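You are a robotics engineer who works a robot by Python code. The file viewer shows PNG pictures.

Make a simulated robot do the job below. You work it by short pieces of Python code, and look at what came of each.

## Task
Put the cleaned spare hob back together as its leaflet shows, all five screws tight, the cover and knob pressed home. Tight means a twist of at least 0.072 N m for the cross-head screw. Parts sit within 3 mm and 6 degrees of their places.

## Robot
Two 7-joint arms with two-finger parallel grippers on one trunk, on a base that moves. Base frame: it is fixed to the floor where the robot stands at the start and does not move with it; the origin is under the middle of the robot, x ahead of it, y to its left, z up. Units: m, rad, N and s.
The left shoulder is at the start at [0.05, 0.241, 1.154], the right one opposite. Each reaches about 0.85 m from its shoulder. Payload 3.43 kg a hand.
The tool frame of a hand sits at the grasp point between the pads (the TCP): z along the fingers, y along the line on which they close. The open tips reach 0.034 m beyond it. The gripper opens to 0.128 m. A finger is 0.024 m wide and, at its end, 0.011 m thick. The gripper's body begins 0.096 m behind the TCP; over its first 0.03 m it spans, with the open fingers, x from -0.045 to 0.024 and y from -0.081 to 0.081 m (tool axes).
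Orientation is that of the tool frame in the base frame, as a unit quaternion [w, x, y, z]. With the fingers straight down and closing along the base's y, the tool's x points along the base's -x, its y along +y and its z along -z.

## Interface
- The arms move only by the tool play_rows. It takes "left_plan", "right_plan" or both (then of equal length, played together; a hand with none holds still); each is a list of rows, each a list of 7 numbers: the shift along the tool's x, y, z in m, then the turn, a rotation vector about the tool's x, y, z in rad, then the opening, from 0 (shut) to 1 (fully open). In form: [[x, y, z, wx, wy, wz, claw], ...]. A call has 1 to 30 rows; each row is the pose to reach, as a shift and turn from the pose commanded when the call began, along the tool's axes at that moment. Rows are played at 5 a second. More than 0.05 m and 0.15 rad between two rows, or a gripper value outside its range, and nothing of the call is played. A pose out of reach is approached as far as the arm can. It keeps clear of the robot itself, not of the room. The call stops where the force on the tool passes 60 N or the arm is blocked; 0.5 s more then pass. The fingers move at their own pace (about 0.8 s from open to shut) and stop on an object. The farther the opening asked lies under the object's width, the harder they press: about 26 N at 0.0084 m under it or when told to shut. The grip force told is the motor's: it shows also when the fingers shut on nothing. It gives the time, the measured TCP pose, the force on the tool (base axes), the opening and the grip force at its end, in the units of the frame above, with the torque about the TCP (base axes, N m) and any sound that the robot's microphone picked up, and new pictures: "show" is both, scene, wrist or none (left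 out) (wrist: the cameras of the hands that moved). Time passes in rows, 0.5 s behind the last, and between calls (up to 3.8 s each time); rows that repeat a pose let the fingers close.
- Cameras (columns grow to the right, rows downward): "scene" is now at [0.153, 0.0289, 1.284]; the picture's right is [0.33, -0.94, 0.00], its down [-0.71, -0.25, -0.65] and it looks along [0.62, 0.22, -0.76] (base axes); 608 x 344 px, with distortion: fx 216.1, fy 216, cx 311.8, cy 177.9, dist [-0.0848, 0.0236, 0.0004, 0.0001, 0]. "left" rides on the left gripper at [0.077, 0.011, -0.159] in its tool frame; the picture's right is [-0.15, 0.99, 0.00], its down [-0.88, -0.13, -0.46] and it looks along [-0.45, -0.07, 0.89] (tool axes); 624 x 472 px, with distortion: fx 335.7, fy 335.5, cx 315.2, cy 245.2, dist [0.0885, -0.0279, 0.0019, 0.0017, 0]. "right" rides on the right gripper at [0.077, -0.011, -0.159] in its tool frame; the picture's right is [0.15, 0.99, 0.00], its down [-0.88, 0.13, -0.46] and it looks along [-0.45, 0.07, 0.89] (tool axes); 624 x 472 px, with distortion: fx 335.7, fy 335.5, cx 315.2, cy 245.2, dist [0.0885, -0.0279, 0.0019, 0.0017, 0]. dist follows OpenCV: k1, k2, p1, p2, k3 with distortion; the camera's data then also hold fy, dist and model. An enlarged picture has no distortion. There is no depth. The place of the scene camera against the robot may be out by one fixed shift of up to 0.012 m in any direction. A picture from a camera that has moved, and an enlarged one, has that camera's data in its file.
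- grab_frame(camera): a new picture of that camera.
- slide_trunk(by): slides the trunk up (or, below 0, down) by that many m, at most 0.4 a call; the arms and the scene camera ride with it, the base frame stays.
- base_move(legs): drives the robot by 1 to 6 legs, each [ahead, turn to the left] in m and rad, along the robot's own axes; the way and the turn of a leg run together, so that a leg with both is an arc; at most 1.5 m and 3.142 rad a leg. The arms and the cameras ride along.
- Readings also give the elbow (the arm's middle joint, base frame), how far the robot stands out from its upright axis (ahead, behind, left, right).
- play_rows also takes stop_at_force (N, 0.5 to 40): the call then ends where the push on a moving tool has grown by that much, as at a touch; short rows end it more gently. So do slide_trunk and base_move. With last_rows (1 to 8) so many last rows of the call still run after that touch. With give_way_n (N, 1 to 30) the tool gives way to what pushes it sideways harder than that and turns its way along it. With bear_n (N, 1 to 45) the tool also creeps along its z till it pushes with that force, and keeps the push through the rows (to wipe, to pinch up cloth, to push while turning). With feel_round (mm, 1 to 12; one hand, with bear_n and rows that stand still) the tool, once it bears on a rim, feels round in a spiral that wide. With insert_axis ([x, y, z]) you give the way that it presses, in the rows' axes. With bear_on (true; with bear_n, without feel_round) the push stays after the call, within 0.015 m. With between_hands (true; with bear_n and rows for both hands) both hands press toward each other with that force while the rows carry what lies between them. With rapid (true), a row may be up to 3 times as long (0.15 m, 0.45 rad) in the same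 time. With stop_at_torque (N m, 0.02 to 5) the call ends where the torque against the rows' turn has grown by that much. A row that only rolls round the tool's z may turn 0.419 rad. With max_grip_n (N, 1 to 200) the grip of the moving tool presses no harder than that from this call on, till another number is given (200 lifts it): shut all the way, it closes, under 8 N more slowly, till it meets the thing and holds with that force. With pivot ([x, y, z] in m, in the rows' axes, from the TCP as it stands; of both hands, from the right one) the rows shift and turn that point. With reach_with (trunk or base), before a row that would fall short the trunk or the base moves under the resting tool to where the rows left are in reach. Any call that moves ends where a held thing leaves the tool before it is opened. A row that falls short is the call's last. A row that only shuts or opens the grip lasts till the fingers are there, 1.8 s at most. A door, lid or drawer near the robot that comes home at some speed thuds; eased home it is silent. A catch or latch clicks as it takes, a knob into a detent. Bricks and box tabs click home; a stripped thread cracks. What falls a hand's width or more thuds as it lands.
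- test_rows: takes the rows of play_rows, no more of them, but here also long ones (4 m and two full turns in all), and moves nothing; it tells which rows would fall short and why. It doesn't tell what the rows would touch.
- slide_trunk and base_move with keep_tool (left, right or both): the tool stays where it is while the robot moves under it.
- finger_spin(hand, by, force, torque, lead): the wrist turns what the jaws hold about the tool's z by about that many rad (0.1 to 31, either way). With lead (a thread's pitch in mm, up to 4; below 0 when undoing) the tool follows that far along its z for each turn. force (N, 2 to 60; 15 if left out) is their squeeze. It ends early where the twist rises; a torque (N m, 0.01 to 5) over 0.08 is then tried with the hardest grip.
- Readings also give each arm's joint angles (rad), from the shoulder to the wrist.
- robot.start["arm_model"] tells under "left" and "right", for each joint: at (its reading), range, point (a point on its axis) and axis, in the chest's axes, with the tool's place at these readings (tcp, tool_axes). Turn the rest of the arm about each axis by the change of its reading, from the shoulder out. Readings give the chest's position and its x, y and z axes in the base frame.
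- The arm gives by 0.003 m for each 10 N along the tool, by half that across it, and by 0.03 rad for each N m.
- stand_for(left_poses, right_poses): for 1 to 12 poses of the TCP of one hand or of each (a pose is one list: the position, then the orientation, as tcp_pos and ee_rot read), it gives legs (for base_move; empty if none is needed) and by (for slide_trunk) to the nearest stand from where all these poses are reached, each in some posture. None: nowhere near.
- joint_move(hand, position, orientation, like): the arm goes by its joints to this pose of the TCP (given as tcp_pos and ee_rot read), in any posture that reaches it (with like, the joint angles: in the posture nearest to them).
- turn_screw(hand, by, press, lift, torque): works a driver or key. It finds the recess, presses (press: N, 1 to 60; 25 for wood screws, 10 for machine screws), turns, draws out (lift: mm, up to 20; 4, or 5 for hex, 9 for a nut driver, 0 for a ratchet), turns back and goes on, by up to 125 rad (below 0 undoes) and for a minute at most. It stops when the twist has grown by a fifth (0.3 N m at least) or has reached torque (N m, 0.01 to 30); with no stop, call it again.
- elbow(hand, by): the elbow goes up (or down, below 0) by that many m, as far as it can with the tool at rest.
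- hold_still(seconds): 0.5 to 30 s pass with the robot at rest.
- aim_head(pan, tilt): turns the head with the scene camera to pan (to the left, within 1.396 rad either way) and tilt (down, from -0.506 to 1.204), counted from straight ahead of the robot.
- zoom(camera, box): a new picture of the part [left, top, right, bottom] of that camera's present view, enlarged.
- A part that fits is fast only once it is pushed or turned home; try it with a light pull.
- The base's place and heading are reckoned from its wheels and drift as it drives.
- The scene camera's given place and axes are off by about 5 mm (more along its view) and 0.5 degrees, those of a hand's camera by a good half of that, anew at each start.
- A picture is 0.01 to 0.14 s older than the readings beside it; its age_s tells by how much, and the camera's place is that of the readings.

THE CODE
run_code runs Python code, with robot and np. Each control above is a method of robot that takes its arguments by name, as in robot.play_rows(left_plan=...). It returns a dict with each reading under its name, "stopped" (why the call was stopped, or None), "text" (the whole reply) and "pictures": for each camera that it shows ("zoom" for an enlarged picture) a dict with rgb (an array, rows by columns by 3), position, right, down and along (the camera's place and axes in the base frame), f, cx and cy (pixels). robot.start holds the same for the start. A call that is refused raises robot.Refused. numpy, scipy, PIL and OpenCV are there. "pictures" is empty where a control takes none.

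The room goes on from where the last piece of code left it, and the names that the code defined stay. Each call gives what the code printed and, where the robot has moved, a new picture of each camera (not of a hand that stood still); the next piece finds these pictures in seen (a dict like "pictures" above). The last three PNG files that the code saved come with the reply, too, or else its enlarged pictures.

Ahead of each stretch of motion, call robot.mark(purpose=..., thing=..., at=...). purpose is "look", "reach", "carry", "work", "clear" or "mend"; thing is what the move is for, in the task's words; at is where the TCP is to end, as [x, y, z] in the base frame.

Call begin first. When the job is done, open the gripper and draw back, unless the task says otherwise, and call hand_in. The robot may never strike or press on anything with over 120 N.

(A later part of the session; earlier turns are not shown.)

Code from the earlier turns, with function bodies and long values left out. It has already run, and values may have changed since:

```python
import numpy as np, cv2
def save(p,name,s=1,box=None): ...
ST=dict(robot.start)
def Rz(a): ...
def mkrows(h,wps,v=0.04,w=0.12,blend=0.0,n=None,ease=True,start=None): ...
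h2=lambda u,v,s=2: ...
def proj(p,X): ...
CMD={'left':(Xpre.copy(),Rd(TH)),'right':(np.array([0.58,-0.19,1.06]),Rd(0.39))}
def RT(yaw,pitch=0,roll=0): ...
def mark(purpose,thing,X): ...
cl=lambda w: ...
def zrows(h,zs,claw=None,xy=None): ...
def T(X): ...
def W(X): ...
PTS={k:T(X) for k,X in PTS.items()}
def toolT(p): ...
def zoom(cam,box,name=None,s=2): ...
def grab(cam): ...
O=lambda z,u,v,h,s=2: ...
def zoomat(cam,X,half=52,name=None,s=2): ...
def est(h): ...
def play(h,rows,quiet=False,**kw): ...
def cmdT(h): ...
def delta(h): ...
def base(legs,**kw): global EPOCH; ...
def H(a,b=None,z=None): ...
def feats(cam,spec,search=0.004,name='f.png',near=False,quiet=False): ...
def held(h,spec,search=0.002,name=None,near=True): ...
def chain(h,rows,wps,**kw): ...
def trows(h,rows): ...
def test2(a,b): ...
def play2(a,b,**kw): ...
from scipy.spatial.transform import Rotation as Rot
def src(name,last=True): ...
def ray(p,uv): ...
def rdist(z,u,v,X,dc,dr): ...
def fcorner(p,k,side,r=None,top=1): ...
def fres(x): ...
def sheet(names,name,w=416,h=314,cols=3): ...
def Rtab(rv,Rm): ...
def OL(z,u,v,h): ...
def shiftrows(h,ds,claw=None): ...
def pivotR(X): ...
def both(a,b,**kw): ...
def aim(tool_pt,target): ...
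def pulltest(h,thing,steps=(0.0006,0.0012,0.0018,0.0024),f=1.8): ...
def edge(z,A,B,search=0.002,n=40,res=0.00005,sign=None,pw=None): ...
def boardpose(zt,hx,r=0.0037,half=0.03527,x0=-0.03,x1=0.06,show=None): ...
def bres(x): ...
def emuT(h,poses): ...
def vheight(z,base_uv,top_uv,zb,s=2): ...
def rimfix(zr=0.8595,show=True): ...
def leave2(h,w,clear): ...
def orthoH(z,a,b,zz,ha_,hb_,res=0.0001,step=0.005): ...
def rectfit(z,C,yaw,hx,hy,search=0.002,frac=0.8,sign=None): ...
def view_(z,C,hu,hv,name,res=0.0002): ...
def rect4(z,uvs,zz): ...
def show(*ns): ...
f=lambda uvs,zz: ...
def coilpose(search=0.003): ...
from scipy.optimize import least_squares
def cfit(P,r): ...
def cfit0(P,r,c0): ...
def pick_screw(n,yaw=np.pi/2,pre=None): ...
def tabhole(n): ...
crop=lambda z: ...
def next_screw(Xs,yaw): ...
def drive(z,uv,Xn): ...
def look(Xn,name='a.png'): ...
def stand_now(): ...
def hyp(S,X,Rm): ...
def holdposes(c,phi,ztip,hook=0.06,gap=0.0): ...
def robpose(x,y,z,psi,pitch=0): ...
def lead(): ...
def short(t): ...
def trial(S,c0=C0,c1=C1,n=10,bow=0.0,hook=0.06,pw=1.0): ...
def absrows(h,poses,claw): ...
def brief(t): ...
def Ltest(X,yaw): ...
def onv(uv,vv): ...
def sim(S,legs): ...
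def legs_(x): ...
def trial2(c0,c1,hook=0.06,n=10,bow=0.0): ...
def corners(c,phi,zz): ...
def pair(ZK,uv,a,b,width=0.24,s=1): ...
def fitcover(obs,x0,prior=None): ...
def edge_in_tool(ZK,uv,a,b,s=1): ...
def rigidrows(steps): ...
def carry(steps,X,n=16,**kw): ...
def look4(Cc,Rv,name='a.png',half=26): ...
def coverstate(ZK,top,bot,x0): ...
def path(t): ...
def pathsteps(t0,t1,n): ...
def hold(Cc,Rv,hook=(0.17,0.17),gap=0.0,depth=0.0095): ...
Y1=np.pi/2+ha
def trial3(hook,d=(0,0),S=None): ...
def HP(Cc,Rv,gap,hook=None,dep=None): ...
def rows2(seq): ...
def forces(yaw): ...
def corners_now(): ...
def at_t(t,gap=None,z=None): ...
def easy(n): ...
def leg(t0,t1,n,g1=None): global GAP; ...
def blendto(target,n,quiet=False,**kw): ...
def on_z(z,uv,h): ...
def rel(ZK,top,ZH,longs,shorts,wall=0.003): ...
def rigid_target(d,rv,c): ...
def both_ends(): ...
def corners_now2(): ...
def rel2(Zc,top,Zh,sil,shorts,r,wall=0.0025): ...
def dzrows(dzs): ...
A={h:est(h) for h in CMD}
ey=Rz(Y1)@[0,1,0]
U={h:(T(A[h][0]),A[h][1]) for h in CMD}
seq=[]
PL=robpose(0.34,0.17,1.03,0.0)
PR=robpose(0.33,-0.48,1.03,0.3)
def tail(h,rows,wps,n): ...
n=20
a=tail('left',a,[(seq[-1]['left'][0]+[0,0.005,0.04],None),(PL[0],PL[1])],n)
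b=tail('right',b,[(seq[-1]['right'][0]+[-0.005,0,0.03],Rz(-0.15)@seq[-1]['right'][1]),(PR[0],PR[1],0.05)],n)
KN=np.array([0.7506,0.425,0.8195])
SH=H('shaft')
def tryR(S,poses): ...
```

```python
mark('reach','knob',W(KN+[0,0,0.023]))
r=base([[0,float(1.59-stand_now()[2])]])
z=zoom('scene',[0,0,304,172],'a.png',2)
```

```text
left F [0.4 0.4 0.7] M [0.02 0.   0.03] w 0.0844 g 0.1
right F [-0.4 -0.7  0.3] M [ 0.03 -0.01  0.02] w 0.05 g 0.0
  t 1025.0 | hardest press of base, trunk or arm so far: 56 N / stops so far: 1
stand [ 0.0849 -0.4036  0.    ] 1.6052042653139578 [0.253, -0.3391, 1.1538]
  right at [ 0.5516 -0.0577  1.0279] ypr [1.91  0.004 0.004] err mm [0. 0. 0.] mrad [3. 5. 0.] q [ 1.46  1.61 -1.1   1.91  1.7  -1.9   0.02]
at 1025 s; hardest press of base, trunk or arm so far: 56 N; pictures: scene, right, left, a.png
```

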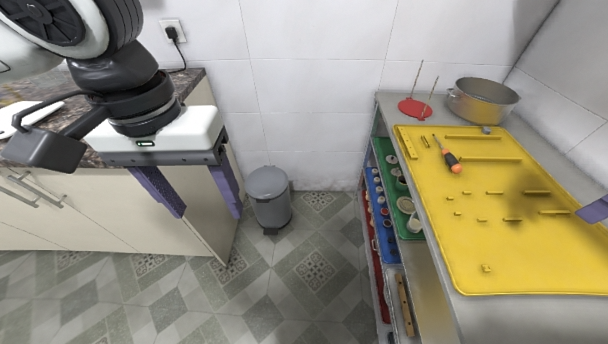

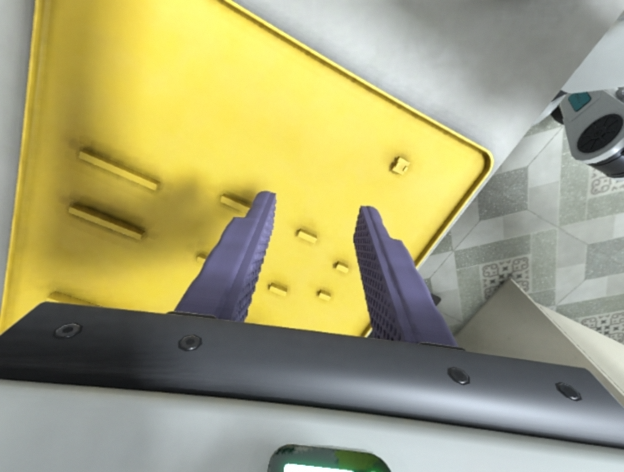

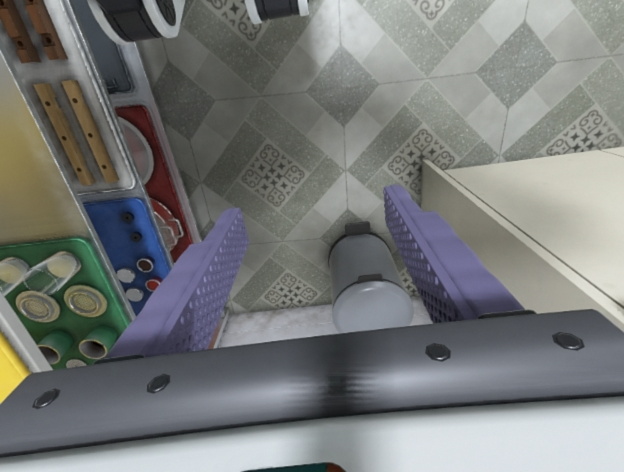

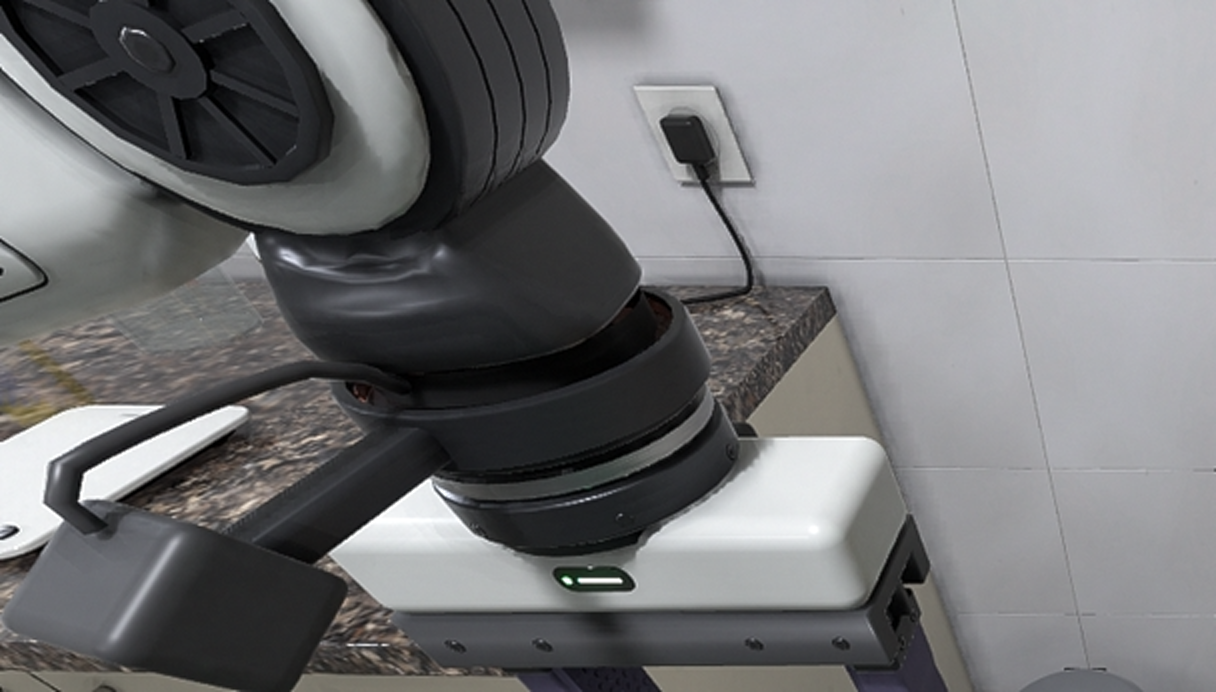

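```python
g=grab('scene'); im=cv2.resize(g['rgb'],None,fx=2,fy=2,interpolation=cv2.INTER_CUBIC)
for v in (0.1,0.2,0.3,0.38):
    pts=proj(g,[[-0.46,v,z] for z in np.linspace(0.9,1.12,6)])*2
    cv2.polylines(im,[pts.astype(np.int32)],False,(255,0,0),1)
c=proj(g,KN)*2; cv2.circle(im,tuple(c.astype(int)),14,(255,0,0),1)
save(im,'a.png')
print(T(ST['left_elbow']), [ (h,on_z(z,(830,288) if False else h2(830,288,2),h)) for h in (0.85,0.9,0.95)])
zk=zoomat('scene',KN,half=26); save(zk,'b.png',1)
```

```text
[-0.3765 -0.1473  1.1906] [(0.85, array([-0.5155,  0.8987,  0.85  ])), (0.9, array([-0.4475,  0.7682,  0.9   ])), (0.95, array([-0.3796,  0.6377,  0.95  ]))]
at 1025 s; hardest press of base, trunk or arm so far: 56 N; pictures: a.png, b.png
```

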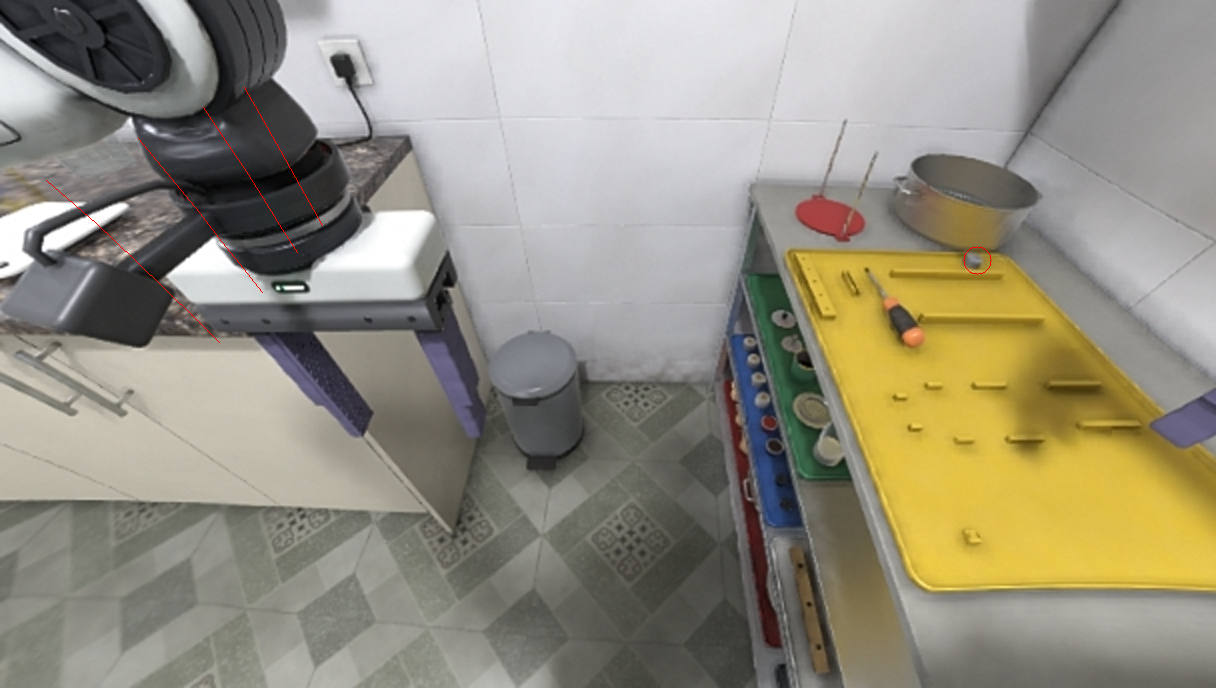

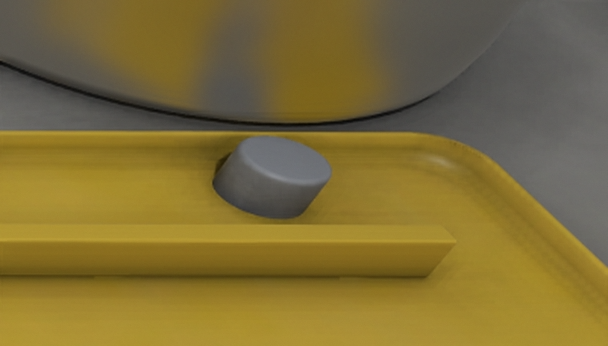

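```python
mark('reach','knob',W(KN+[0,0,0.023]))
r=base([[0.415,0]])
zk=zoomat('scene',KN,half=26); save(zk,'b.png',1)
```

```text
left F [ 0.9 -1.   0.4] M [ 0.   -0.02  0.05] w 0.0844 g 0.0
right F [0.2 0.2 0.3] M [ 0.01 -0.   -0.03] w 0.05 g 0.0
  t 1027.7 | hardest press of base, trunk or arm so far: 56 N / stops so far: 1
stand [0.0719 0.0079 0.    ] 1.6092042653139578 [0.0706, 0.0334, 1.1545]
  right at [0.5341 0.3586 1.0279] ypr [1.918 0.004 0.005] err mm [0. 0. 0.] mrad [2. 6. 0.] q [ 1.46  1.61 -1.1   1.91  1.7  -1.9   0.02]
at 1028 s; hardest press of base, trunk or arm so far: 56 N; pictures: scene, right, left, b.png
```

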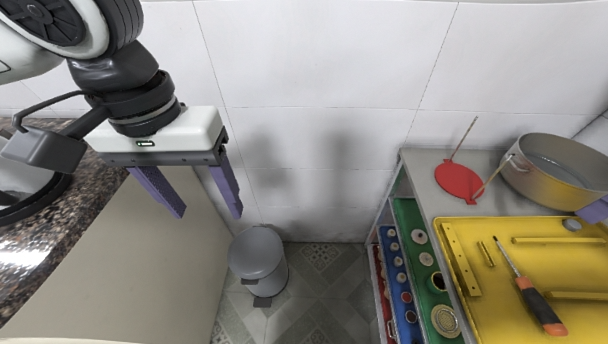

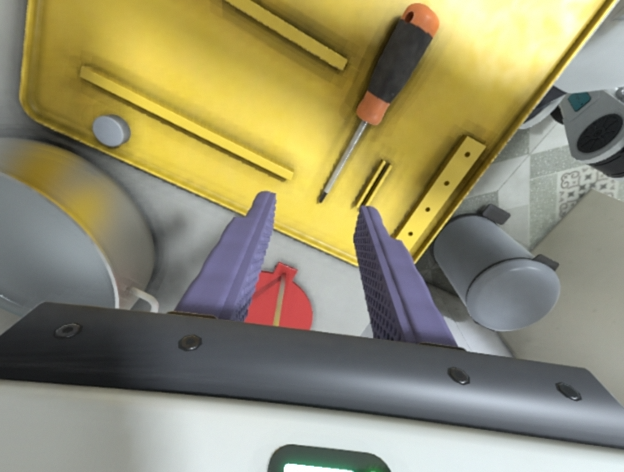

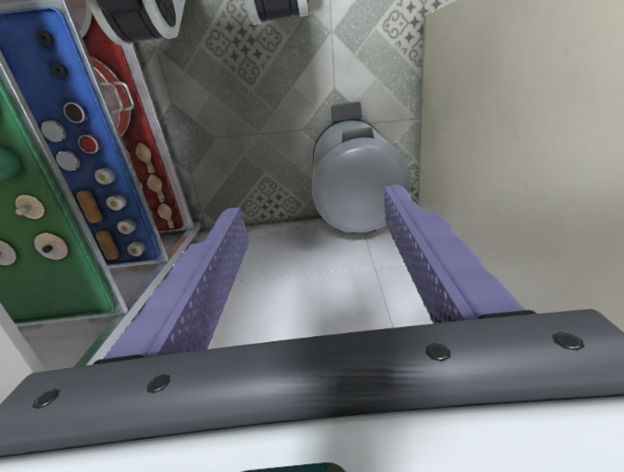

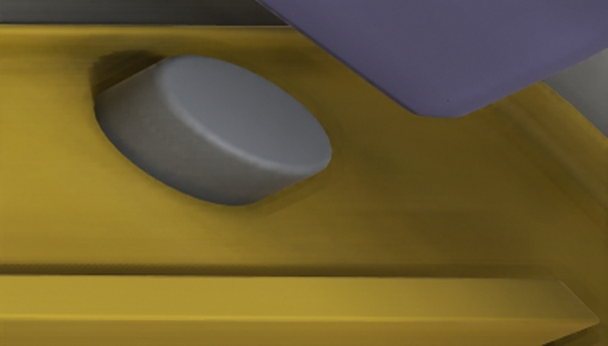

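```python
zk=zoomat('right',KN,half=39,name='b.png',s=2)
zs=zoom('scene',[480,115,608,235],'a.png',2)
zr=zoom('right',[0,120,260,317],'c.png',2)
print(zs['rgb'].shape,zr['rgb'].shape)
F=feats('right',{'knob':(KN,0.0145)},search=0.015,name=None)
```

```text
(346, 608, 3) (471, 624, 3)
  knob       [0.748  0.4173 0.8195] d=[-2.62 -7.67] r=14.54 q=2.2
at 1028 s; hardest press of base, trunk or arm so far: 56 N; pictures: b.png, a.png, c.png
```

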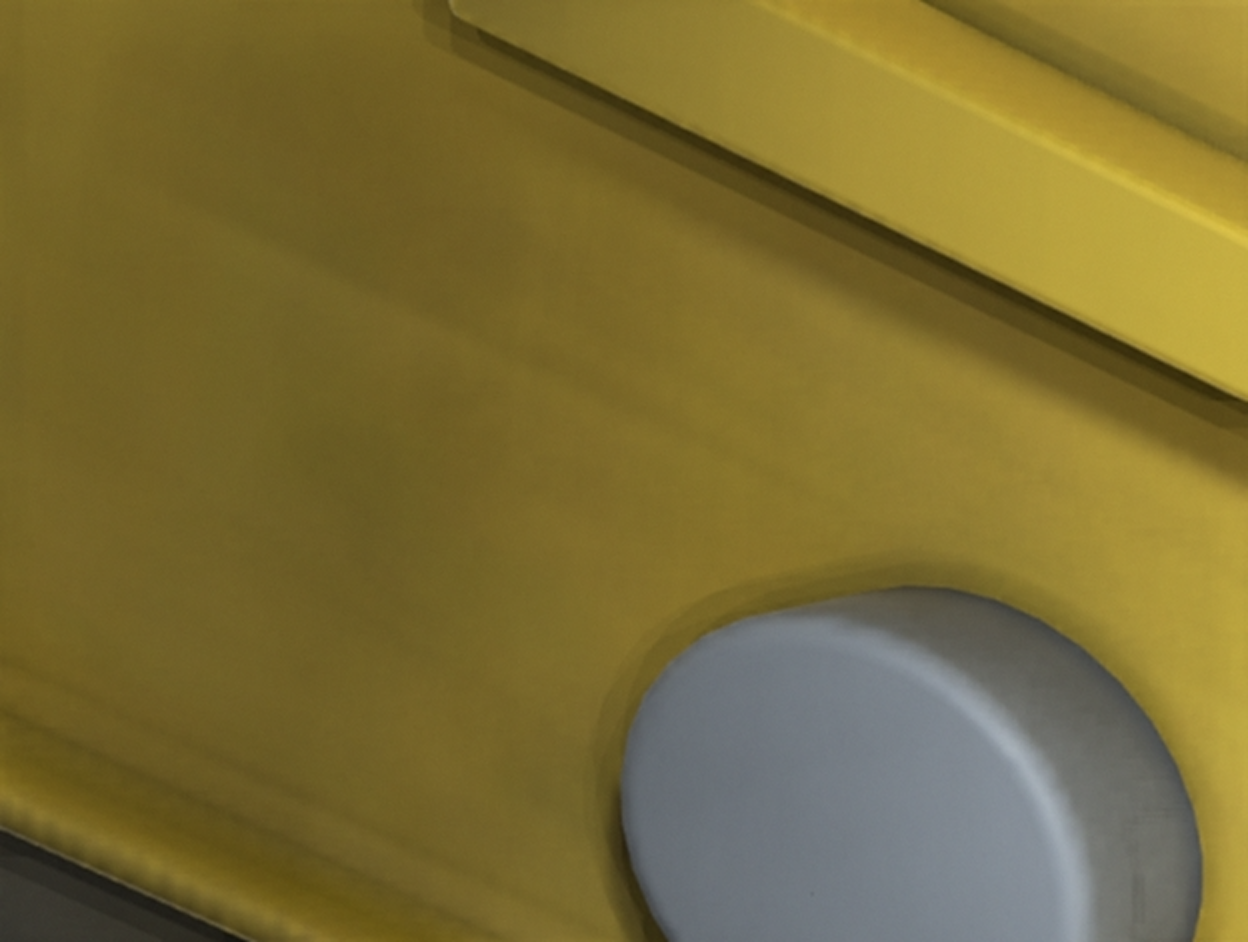

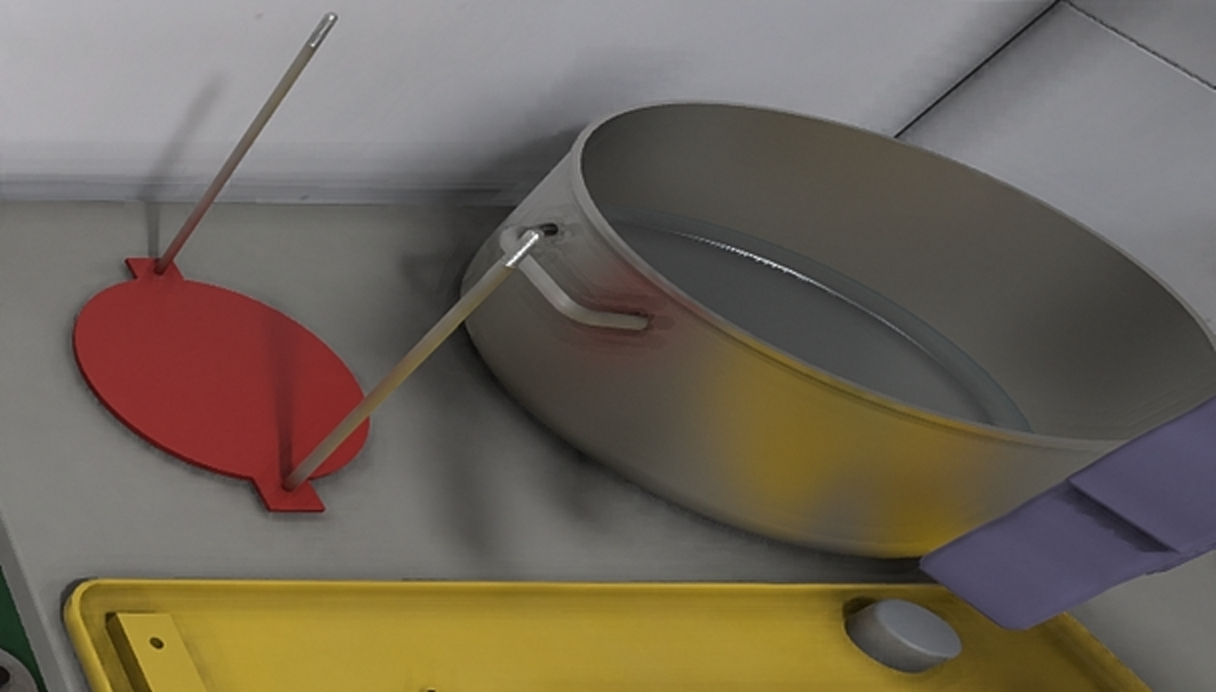

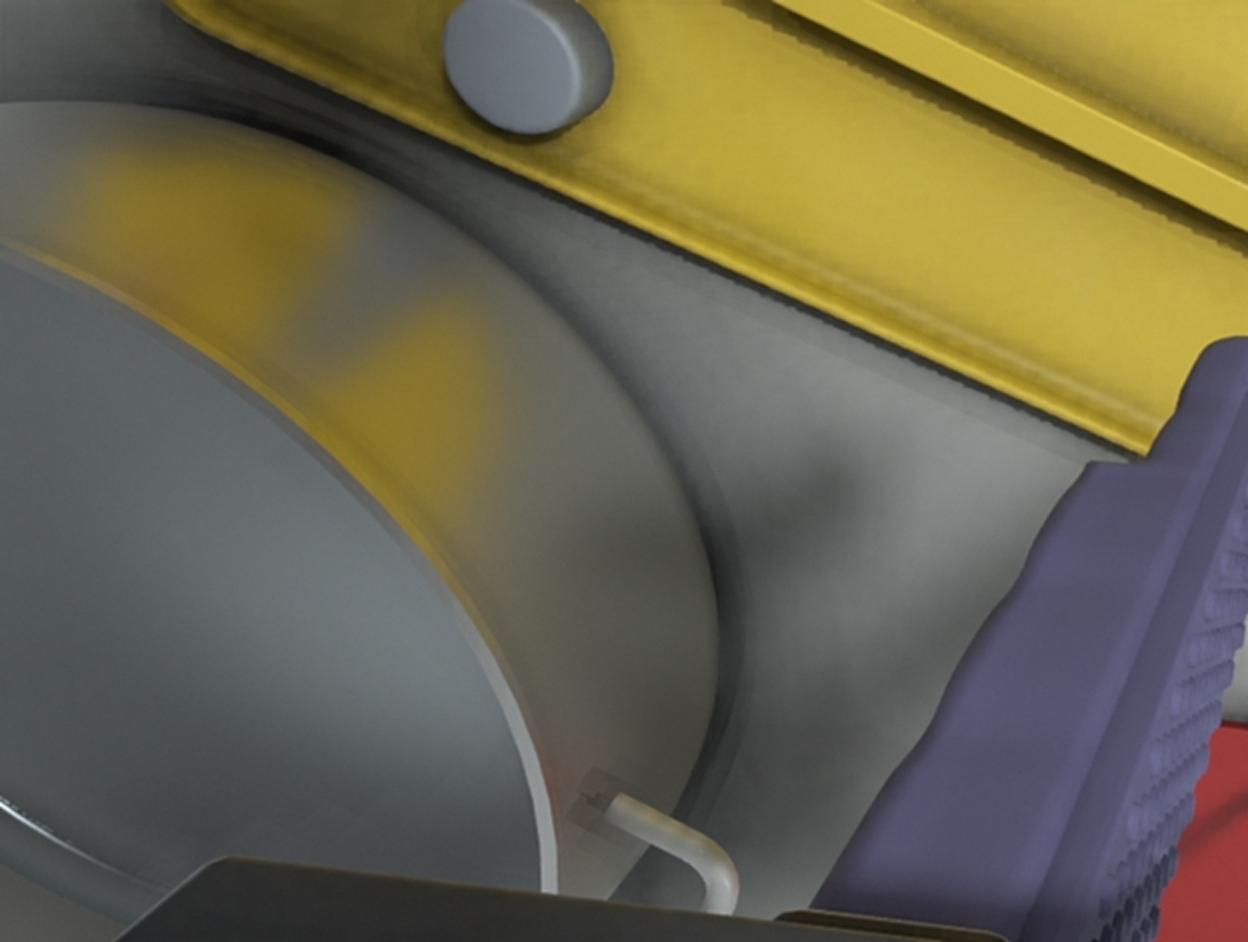

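```python
print('knob R',O(zr,512,58,0.8195),'scene',O(zs,918,628,0.8195))
rimR=[(0,240),(250,385),(440,570),(548,800)]; rimS=[(575,160),(610,232),(700,310),(850,390),(1050,440),(680,102),(900,138),(1100,235)]
def f(x):
    return [np.linalg.norm(np.array(O(z,u,v,x[2]))[:2]-x[:2])-x[3] for z,pts in ((zr,rimR),(zs,rimS)) for u,v in pts]
s=least_squares(f,[0.79,0.59,0.9,0.11]); print('pot rim',s.x,np.round(s.fun,4))
print('pot base',[O(zr,u,v,0.805) for u,v in ((200,115),(500,260),(715,600))])
print('tray rim',O(zr,700,255,0.815),'bar',O(zr,1000,125,0.815))
F=feats('right',{'knob':(np.array(O(zr,512,58,0.8195)),0.0147)},search=0.003,name='f.png')
g=grab('right'); print('driver butt',on_z(g,(420,12),0.818),'tip',on_z(g,(320,202),0.808),'handle',on_z(g,(400,58),0.818))
```

```text
knob R [0.7323 0.4399 0.8195] scene [0.747  0.4393 0.8195]
pot rim [0.7622 0.5931 0.9111 0.1197] [-0.0018 -0.0012  0.0002  0.0006 -0.0008 -0.0008  0.0012  0.0032 -0.001  -0.002   0.0025 -0.    ]
pot base [array([0.7993, 0.4932, 0.805 ]), array([0.7302, 0.4944, 0.805 ]), array([0.6583, 0.5601, 0.805 ])]
tray rim [0.6851 0.4654 0.815 ] bar [0.6339 0.4038 0.815 ]
  knob       [0.7319 0.4413 0.8195] d=[-0.4   1.39] r=14.88 q=5.6
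driver butt [0.5116 0.2065 0.818 ] tip [0.5022 0.4068 0.808 ] handle [0.5066 0.2429 0.818 ]
at 1028 s; hardest press of base, trunk or arm so far: 56 N; pictures: f.png
```

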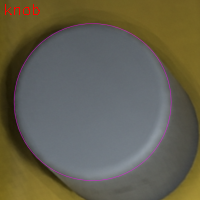

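```python
z1=zoom('right',[400,0,624,170],'a.png',2)
z2=zoom('left',[0,0,330,250],'b.png',2)
z3=zoom('scene',[340,130,560,344],'c.png',2)
print(z1['rgb'].shape,z2['rgb'].shape,z3['rgb'].shape); print(robot.start['text'][:1500])
```

```text
(471, 624, 3) (471, 624, 3) (346, 608, 3)
t: 0.0
left_tcp_pos: [0.3943, 0.3874, 1.138]
left_ee_rot: [0.0, 0.0, 1.0, 0.0]
left_ft_force: [-0.3, -0.1, -0.1]
left_moment: [0.02, -0.02, 0.02]
left_gripper_width: 0.128
left_grasp_force: 0.0
left_joint angles: [-0.237, 2.204, 0.49, 1.698, 2.206, -1.656, 0.391]
left_elbow: [0.1125, 0.4857, 1.3344]
right_tcp_pos: [0.3044, 0.0162, 1.1414]
right_ee_rot: [0.0, 0.0, 1.0, 0.0]
right_ft_force: [1.0, 0.6, 0.4]
right_moment: [0.01, 0.01, 0.0]
right_gripper_width: 0.128
right_grasp_force: 0.0
right_joint angles: [1.854, 0.094, -1.107, 1.735, -1.18, 1.984, -1.351]
right_elbow: [0.3454, -0.2534, 1.2496]
trunk travel left (down, up): [-0.325, 0.076]
robot x, y, heading: [-0.0036, -0.0001, 0.001]
stands out: [0.439, 0.28, 0.557, 0.313]
chest position: [0.0008, -0.0003, 1.1539]
chest axes: [[1.0, 0.0, 0.0], [0.0, 1.0, 0.0], [0.0, 0.0, 1.0]]
head pan, tilt: [0.335, 0.857]
at 1028 s; hardest press of base, trunk or arm so far: 56 N; pictures: a.png, b.png, c.png
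```

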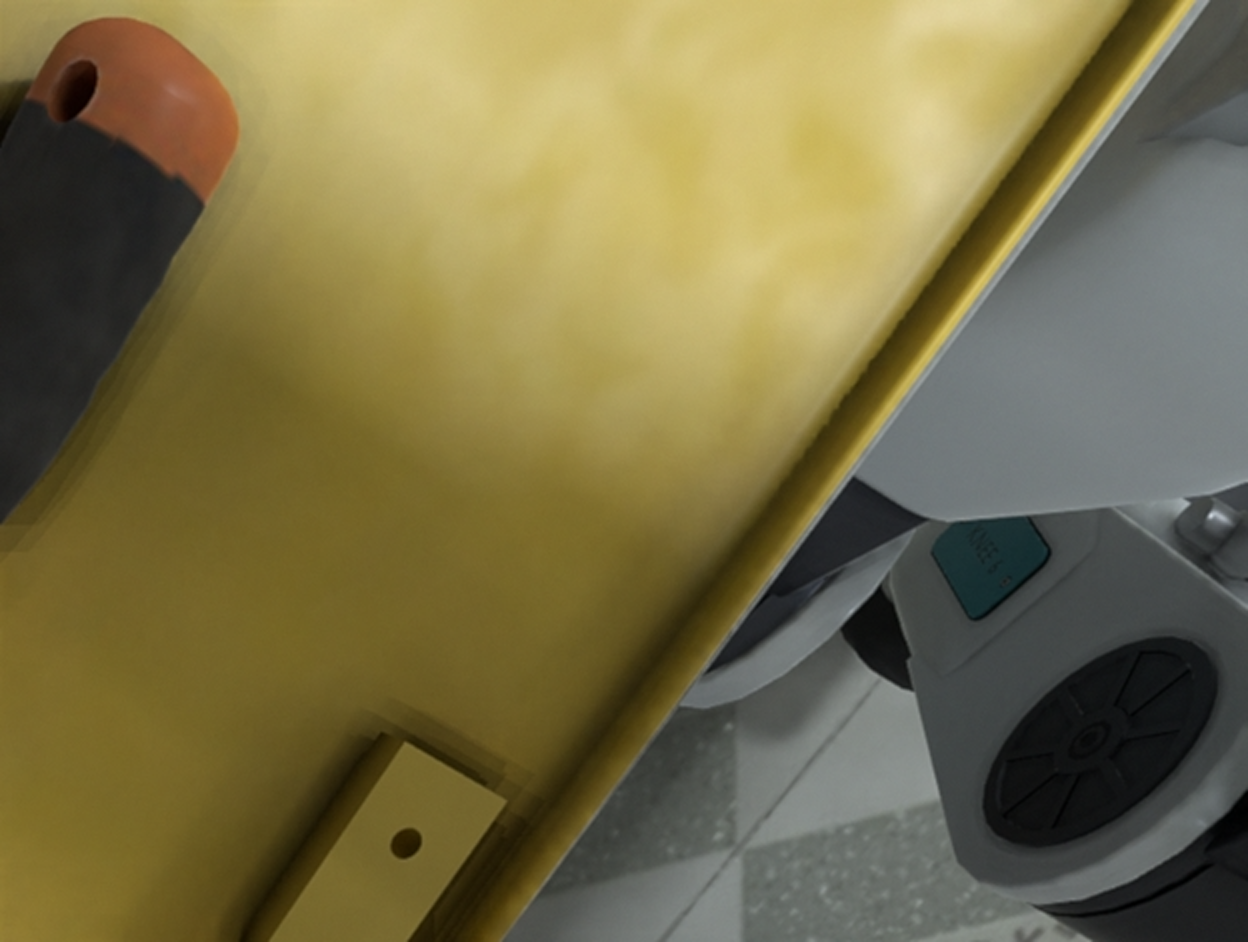

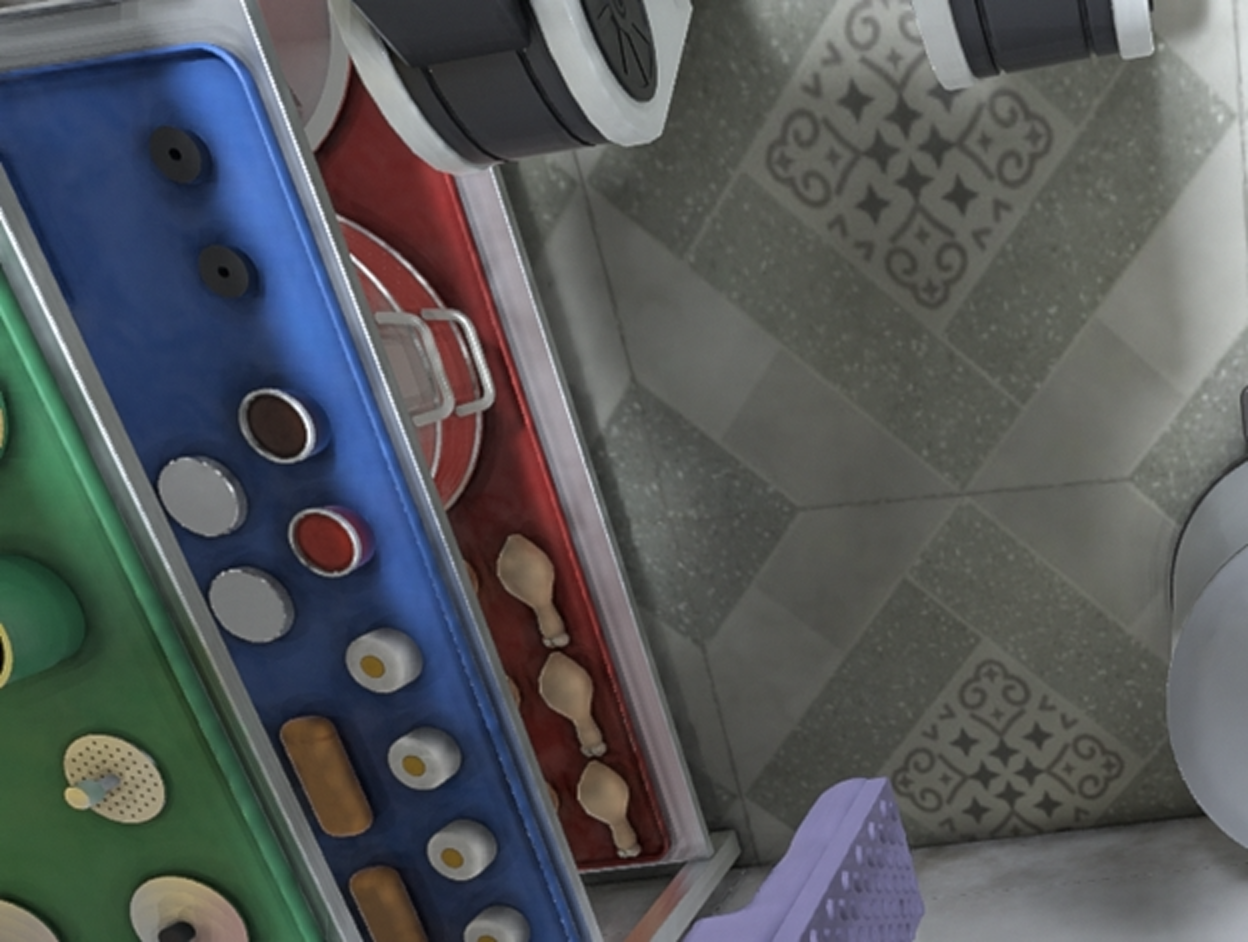

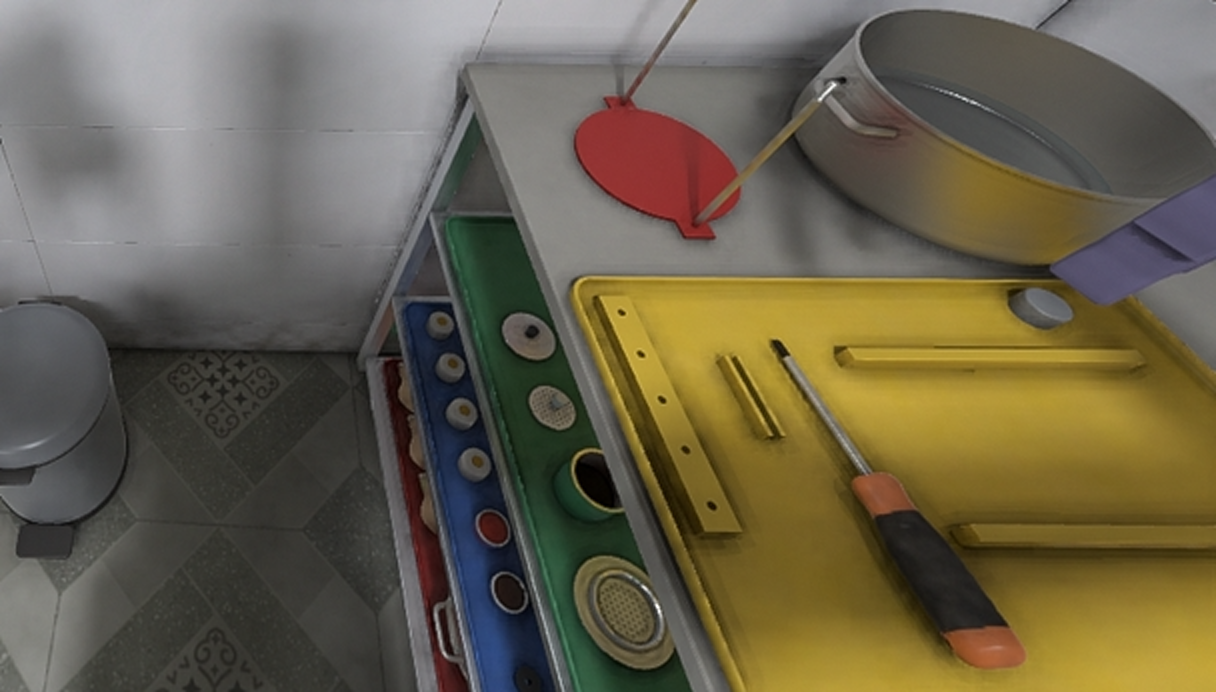

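```python
print('edge R',O(z1,1205,0,0.80),O(z1,505,940,0.80))
print('edge S',O(z3,462,68,0.80),O(z3,680,690,0.785),O(z3,708,690,0.80))
print('hole1 R',O(z1,406,843,0.817),'S',[O(z3,u,v,0.817) for u,v in ((712,505),(686,449),(662,399),(641,354),(622,312))])
print('knob S',O(z3,1045,305,0.8195))
print([ (h,T(ST[h+'_tcp_pos']),toolT(grab(h))[0]) for h in CMD]); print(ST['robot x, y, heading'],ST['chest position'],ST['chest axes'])
for n in ['campose','fixup','toolpose','pose']: show(n)
```

```text
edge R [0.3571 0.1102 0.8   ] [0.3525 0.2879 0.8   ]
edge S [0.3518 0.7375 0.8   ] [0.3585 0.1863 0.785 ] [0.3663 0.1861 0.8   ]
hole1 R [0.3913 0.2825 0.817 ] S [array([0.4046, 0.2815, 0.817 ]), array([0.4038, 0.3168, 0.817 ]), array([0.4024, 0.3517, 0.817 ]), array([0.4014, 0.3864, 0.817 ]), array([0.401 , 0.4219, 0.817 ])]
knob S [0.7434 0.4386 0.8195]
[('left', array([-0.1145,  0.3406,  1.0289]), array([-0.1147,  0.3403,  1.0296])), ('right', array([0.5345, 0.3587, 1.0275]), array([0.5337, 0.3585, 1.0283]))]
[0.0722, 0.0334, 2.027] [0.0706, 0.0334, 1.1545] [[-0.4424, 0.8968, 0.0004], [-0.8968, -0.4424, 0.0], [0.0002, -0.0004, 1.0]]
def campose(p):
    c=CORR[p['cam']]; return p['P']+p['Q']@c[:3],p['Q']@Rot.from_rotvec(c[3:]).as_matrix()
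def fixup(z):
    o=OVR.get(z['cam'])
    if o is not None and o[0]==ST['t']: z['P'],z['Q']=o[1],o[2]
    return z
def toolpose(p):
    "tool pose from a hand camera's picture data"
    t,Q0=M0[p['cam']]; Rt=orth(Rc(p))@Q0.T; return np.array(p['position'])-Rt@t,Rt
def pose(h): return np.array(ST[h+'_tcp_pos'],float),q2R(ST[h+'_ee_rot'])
at 1028 s; hardest press of base, trunk or arm so far: 56 N; pictures: none, as the robot has not moved
```

```python
KN=np.array([0.7319,0.4413,0.8195]); RK=RT(1.52)
rows=mkrows('right',[(W([0.715,0.425,0.945]),RK,None),(W(KN+[0,0,0.085]),None,None),(W(KN+[0,0,0.052]),None,None)],v=0.035,blend=0.025,start=CMD['right'])
assert trows('right',rows)
mark('reach','knob',W(KN+[0,0,0.052]))
r=play('right',rows)
F=feats('right',{'knob':(KN,0.0147)},search=0.008,name='f.png'); print(delta('right'))
zk=zoomat('right',KN,half=70,name='b.png',s=2)
```

```text
10 rows: every row is in reach
right F [ 0.5  0.2 -0.6] M [ 0.01 -0.01  0.  ] w 0.05 g 0.0
  t 1030.1 | hardest press of base, trunk or arm so far: 56 N / stops so far: 1
  right at [0.7323 0.4433 0.8707] ypr [1.522 0.    0.006] err mm [ 0.4  2.  -0.8] mrad [1. 6. 2.] q [ 1.19  1.31 -1.19  0.88  1.49 -1.52 -0.35]
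  knob       [0.7338 0.4408 0.8195] d=[ 1.93 -0.49] r=14.95 q=5.6
(array([ 0.0004,  0.0012, -0.0007]), np.float64(0.003109573079682848))
at 1030 s; hardest press of base, trunk or arm so far: 56 N; pictures: scene, right, f.png, b.png
```

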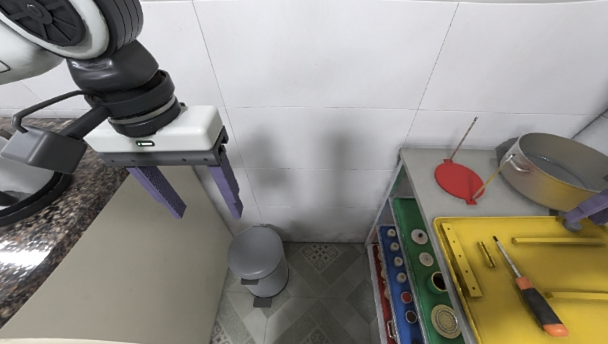

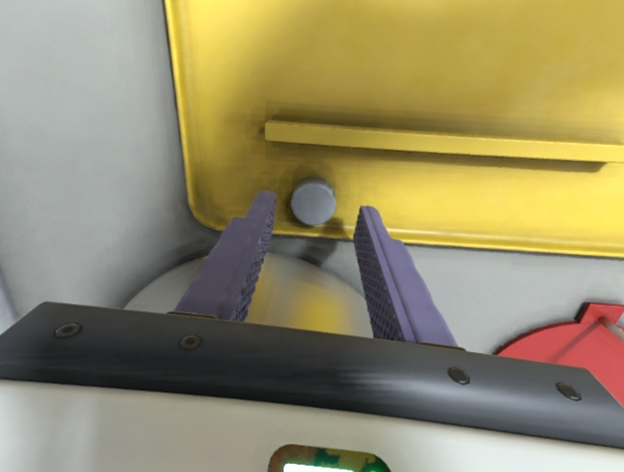

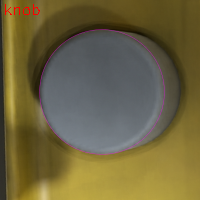

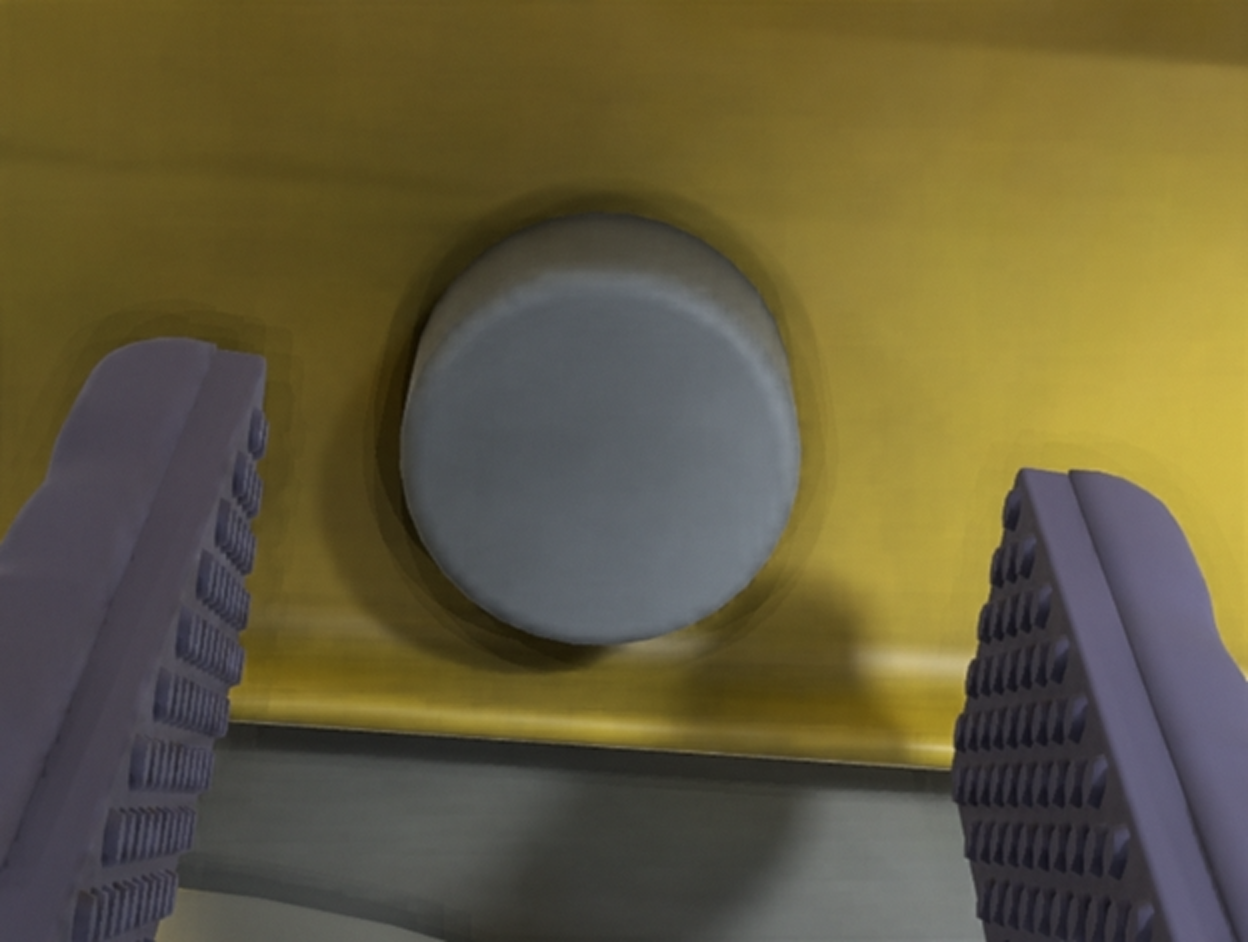

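```python
KN=F['knob'][2].copy()
X=aim([0,0,0.052],KN); X[2]=0.8422
rows=mkrows('right',[(W([X[0],X[1],0.858]),None,cl(0.044)),(W(X),None,None)],v=0.011,blend=0.004,start=CMD['right'])
mark('reach','knob',W(X))
r=play('right',rows,stop_at_force=4)
k=held('right',{'knob':((0,0,cmdT('right')[2]-0.8195),0.01495)},search=0.003,name='f.png',near=False); print(delta('right'))
zk=zoomat('right',KN,half=70,name='b.png',s=1)
```

```text
off mm [ 1.81 -1.71  0.69]
right F [ 0.5 -0.9 -0.9] M [ 0.01  0.01 -0.01] w 0.0439 g 0.1
  t 1031.7 | hardest press of base, trunk or arm so far: 56 N / stops so far: 1
  right at [0.7327 0.4411 0.8409] ypr [1.523 0.001 0.008] err mm [-1.   1.5 -1.3] mrad [1. 8. 3.] q [ 1.18  1.3  -1.28  0.86  1.56 -1.43 -0.36]
{'knob': [-0.18, -0.87, 22.69]}
(array([-0.0015,  0.0003, -0.0017]), np.float64(0.004190669613612252))
at 1032 s; hardest press of base, trunk or arm so far: 56 N; pictures: scene, right, f.png, b.png
```

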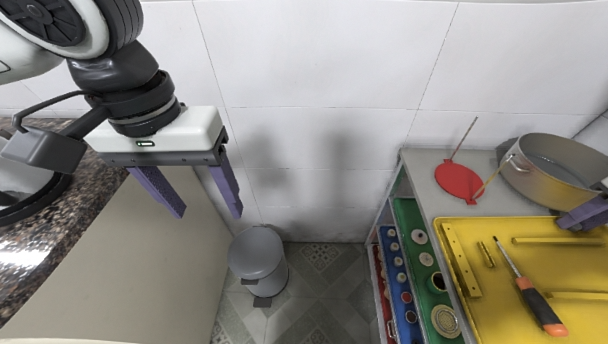

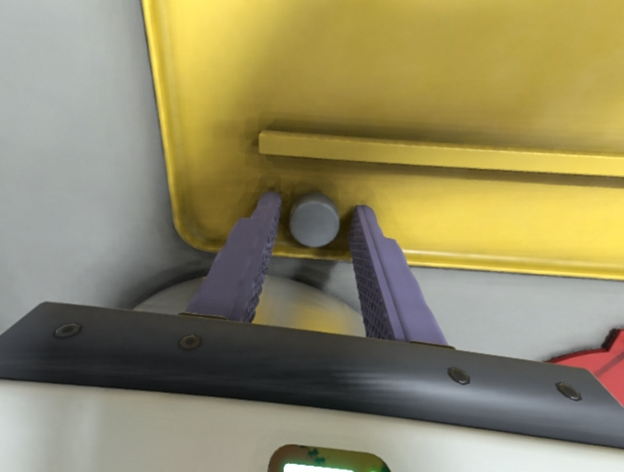

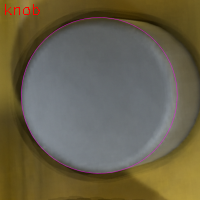

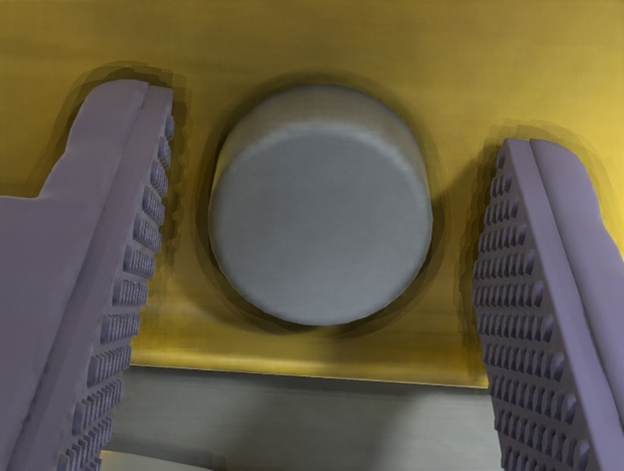

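```python
N=stand_now(); SHp=H('shaft')+[-0.012,0.010,0]; HB=0.55
rel_=Rz(-HB)@(SHp-[N[0],N[1],0]); print(rel_)
P=robpose(rel_[0],rel_[1],0.955,0.3); print(P[0])
p,Rm=CMD['right']; xy=p+Rm@[0,-0.0008,0]; z0=cmdT('right')[2]+0.0008
pre=zrows('right',[z0],xy=xy)+zrows('right',[z0],claw=0.0,xy=xy)+zrows('right',[z0+0.003,z0+0.012,z0+0.03],claw=0.0,xy=xy)
c=T(xy)
rows=chain('right',pre,[([c[0]-0.005,c[1]-0.02,0.93],None),([0.68,0.25,0.955],None),(P[0],P[1])],v=0.04,blend=0.03)
assert trows('right',rows)
print(brief(short(robot.test_rows(right_plan=absrows('right',[P,(P[0]-[0,0,0.055],P[1])],0.0))['text'])))
mark('carry','knob',W(P[0]))
r=play('right',rows)
zk=zoomat('right',toolT(grab('right'))[0]+[0,0,-0.025],half=52,name='b.png',s=2)
```

```text
[ 0.0827 -0.5853  0.877 ]
[0.6516 0.1133 0.955 ]
16 rows: every row is in reach
ok
right F [0.2 0.5 0.1] M [0.03 0.01 0.01] w 0.0289 g 25.5
  t 1035.8 | hardest press of base, trunk or arm so far: 56 N / stops so far: 1
  right at [0.6506 0.1144 0.9548] ypr [1.908 0.001 0.007] err mm [-1.   1.2 -0.2] mrad [-1.  7. -1.] q [ 1.38  2.5  -1.42  2.06  1.73 -1.53 -0.73]
at 1036 s; hardest press of base, trunk or arm so far: 56 N; pictures: scene, right, b.png
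```

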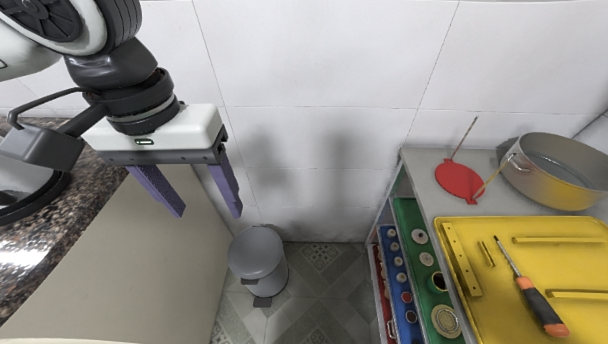

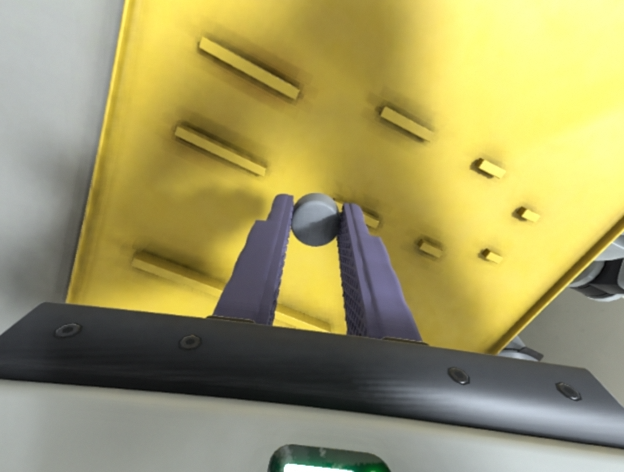

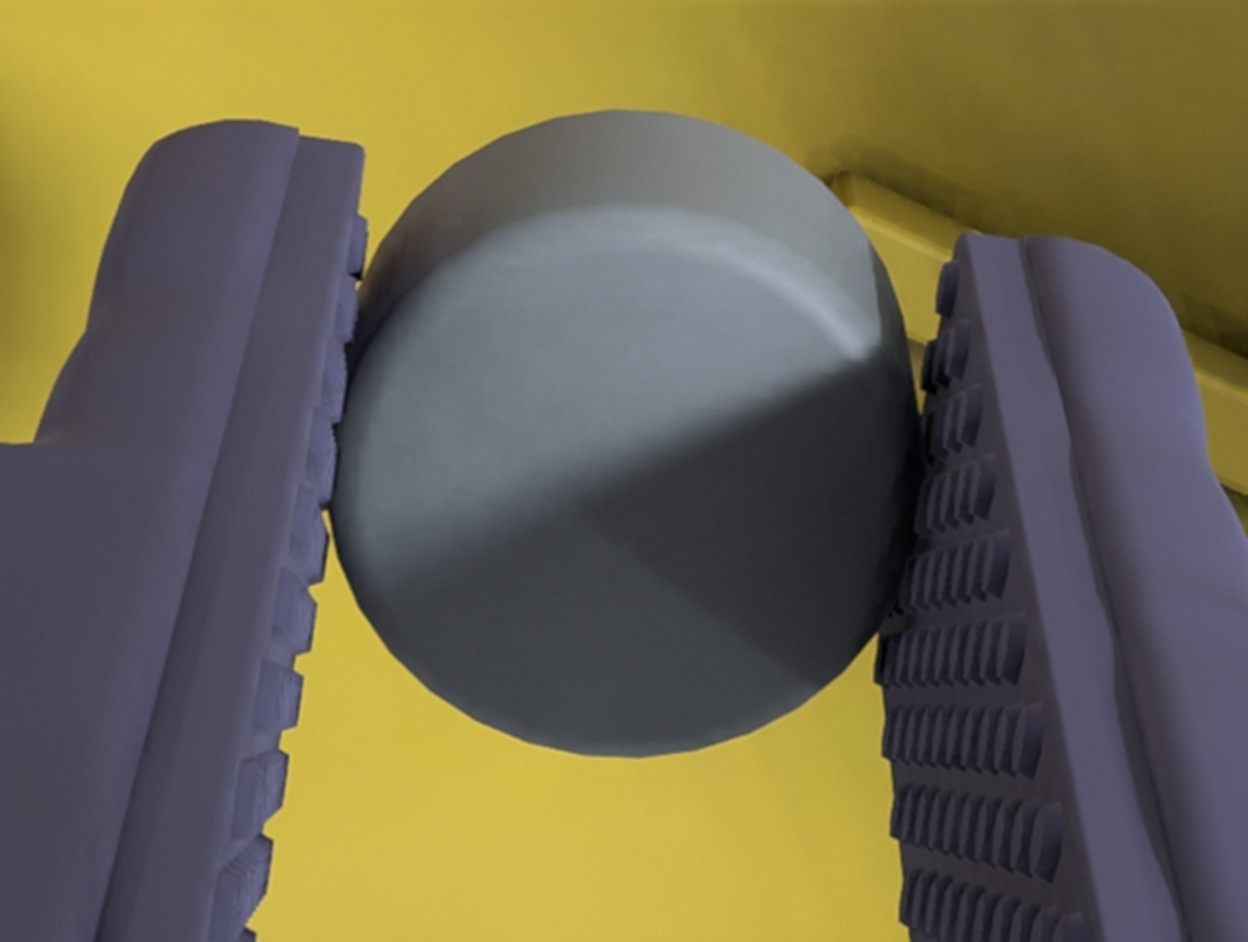

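```python
mark('carry','knob',W(SHp+[0,0,0.03]))
r=base([[0,float(0.50-stand_now()[2])]])
zk=zoomat('right',SHp,half=100,name='b.png',s=2)
```

```text
left F [-0.7  0.5 -0.3] M [0.01 0.01 0.01] w 0.0844 g 0.1
right F [0.5 0.4 0.3] M [-0.04 -0.    0.02] w 0.0289 g 26.6
  t 1039.0 | hardest press of base, trunk or arm so far: 56 N / stops so far: 1
stand [0.069  0.0085 0.    ] 0.4952042653139576 [0.0689, 0.0327, 1.1523]
  right at [ 0.4222 -0.4685  0.9551] ypr [0.791 0.003 0.007] err mm [0. 0. 0.] mrad [ 7.  3. -0.] q [ 1.38  2.5  -1.42  2.05  1.73 -1.53 -0.73]
at 1039 s; hardest press of base, trunk or arm so far: 56 N; pictures: scene, right, left, b.png
```

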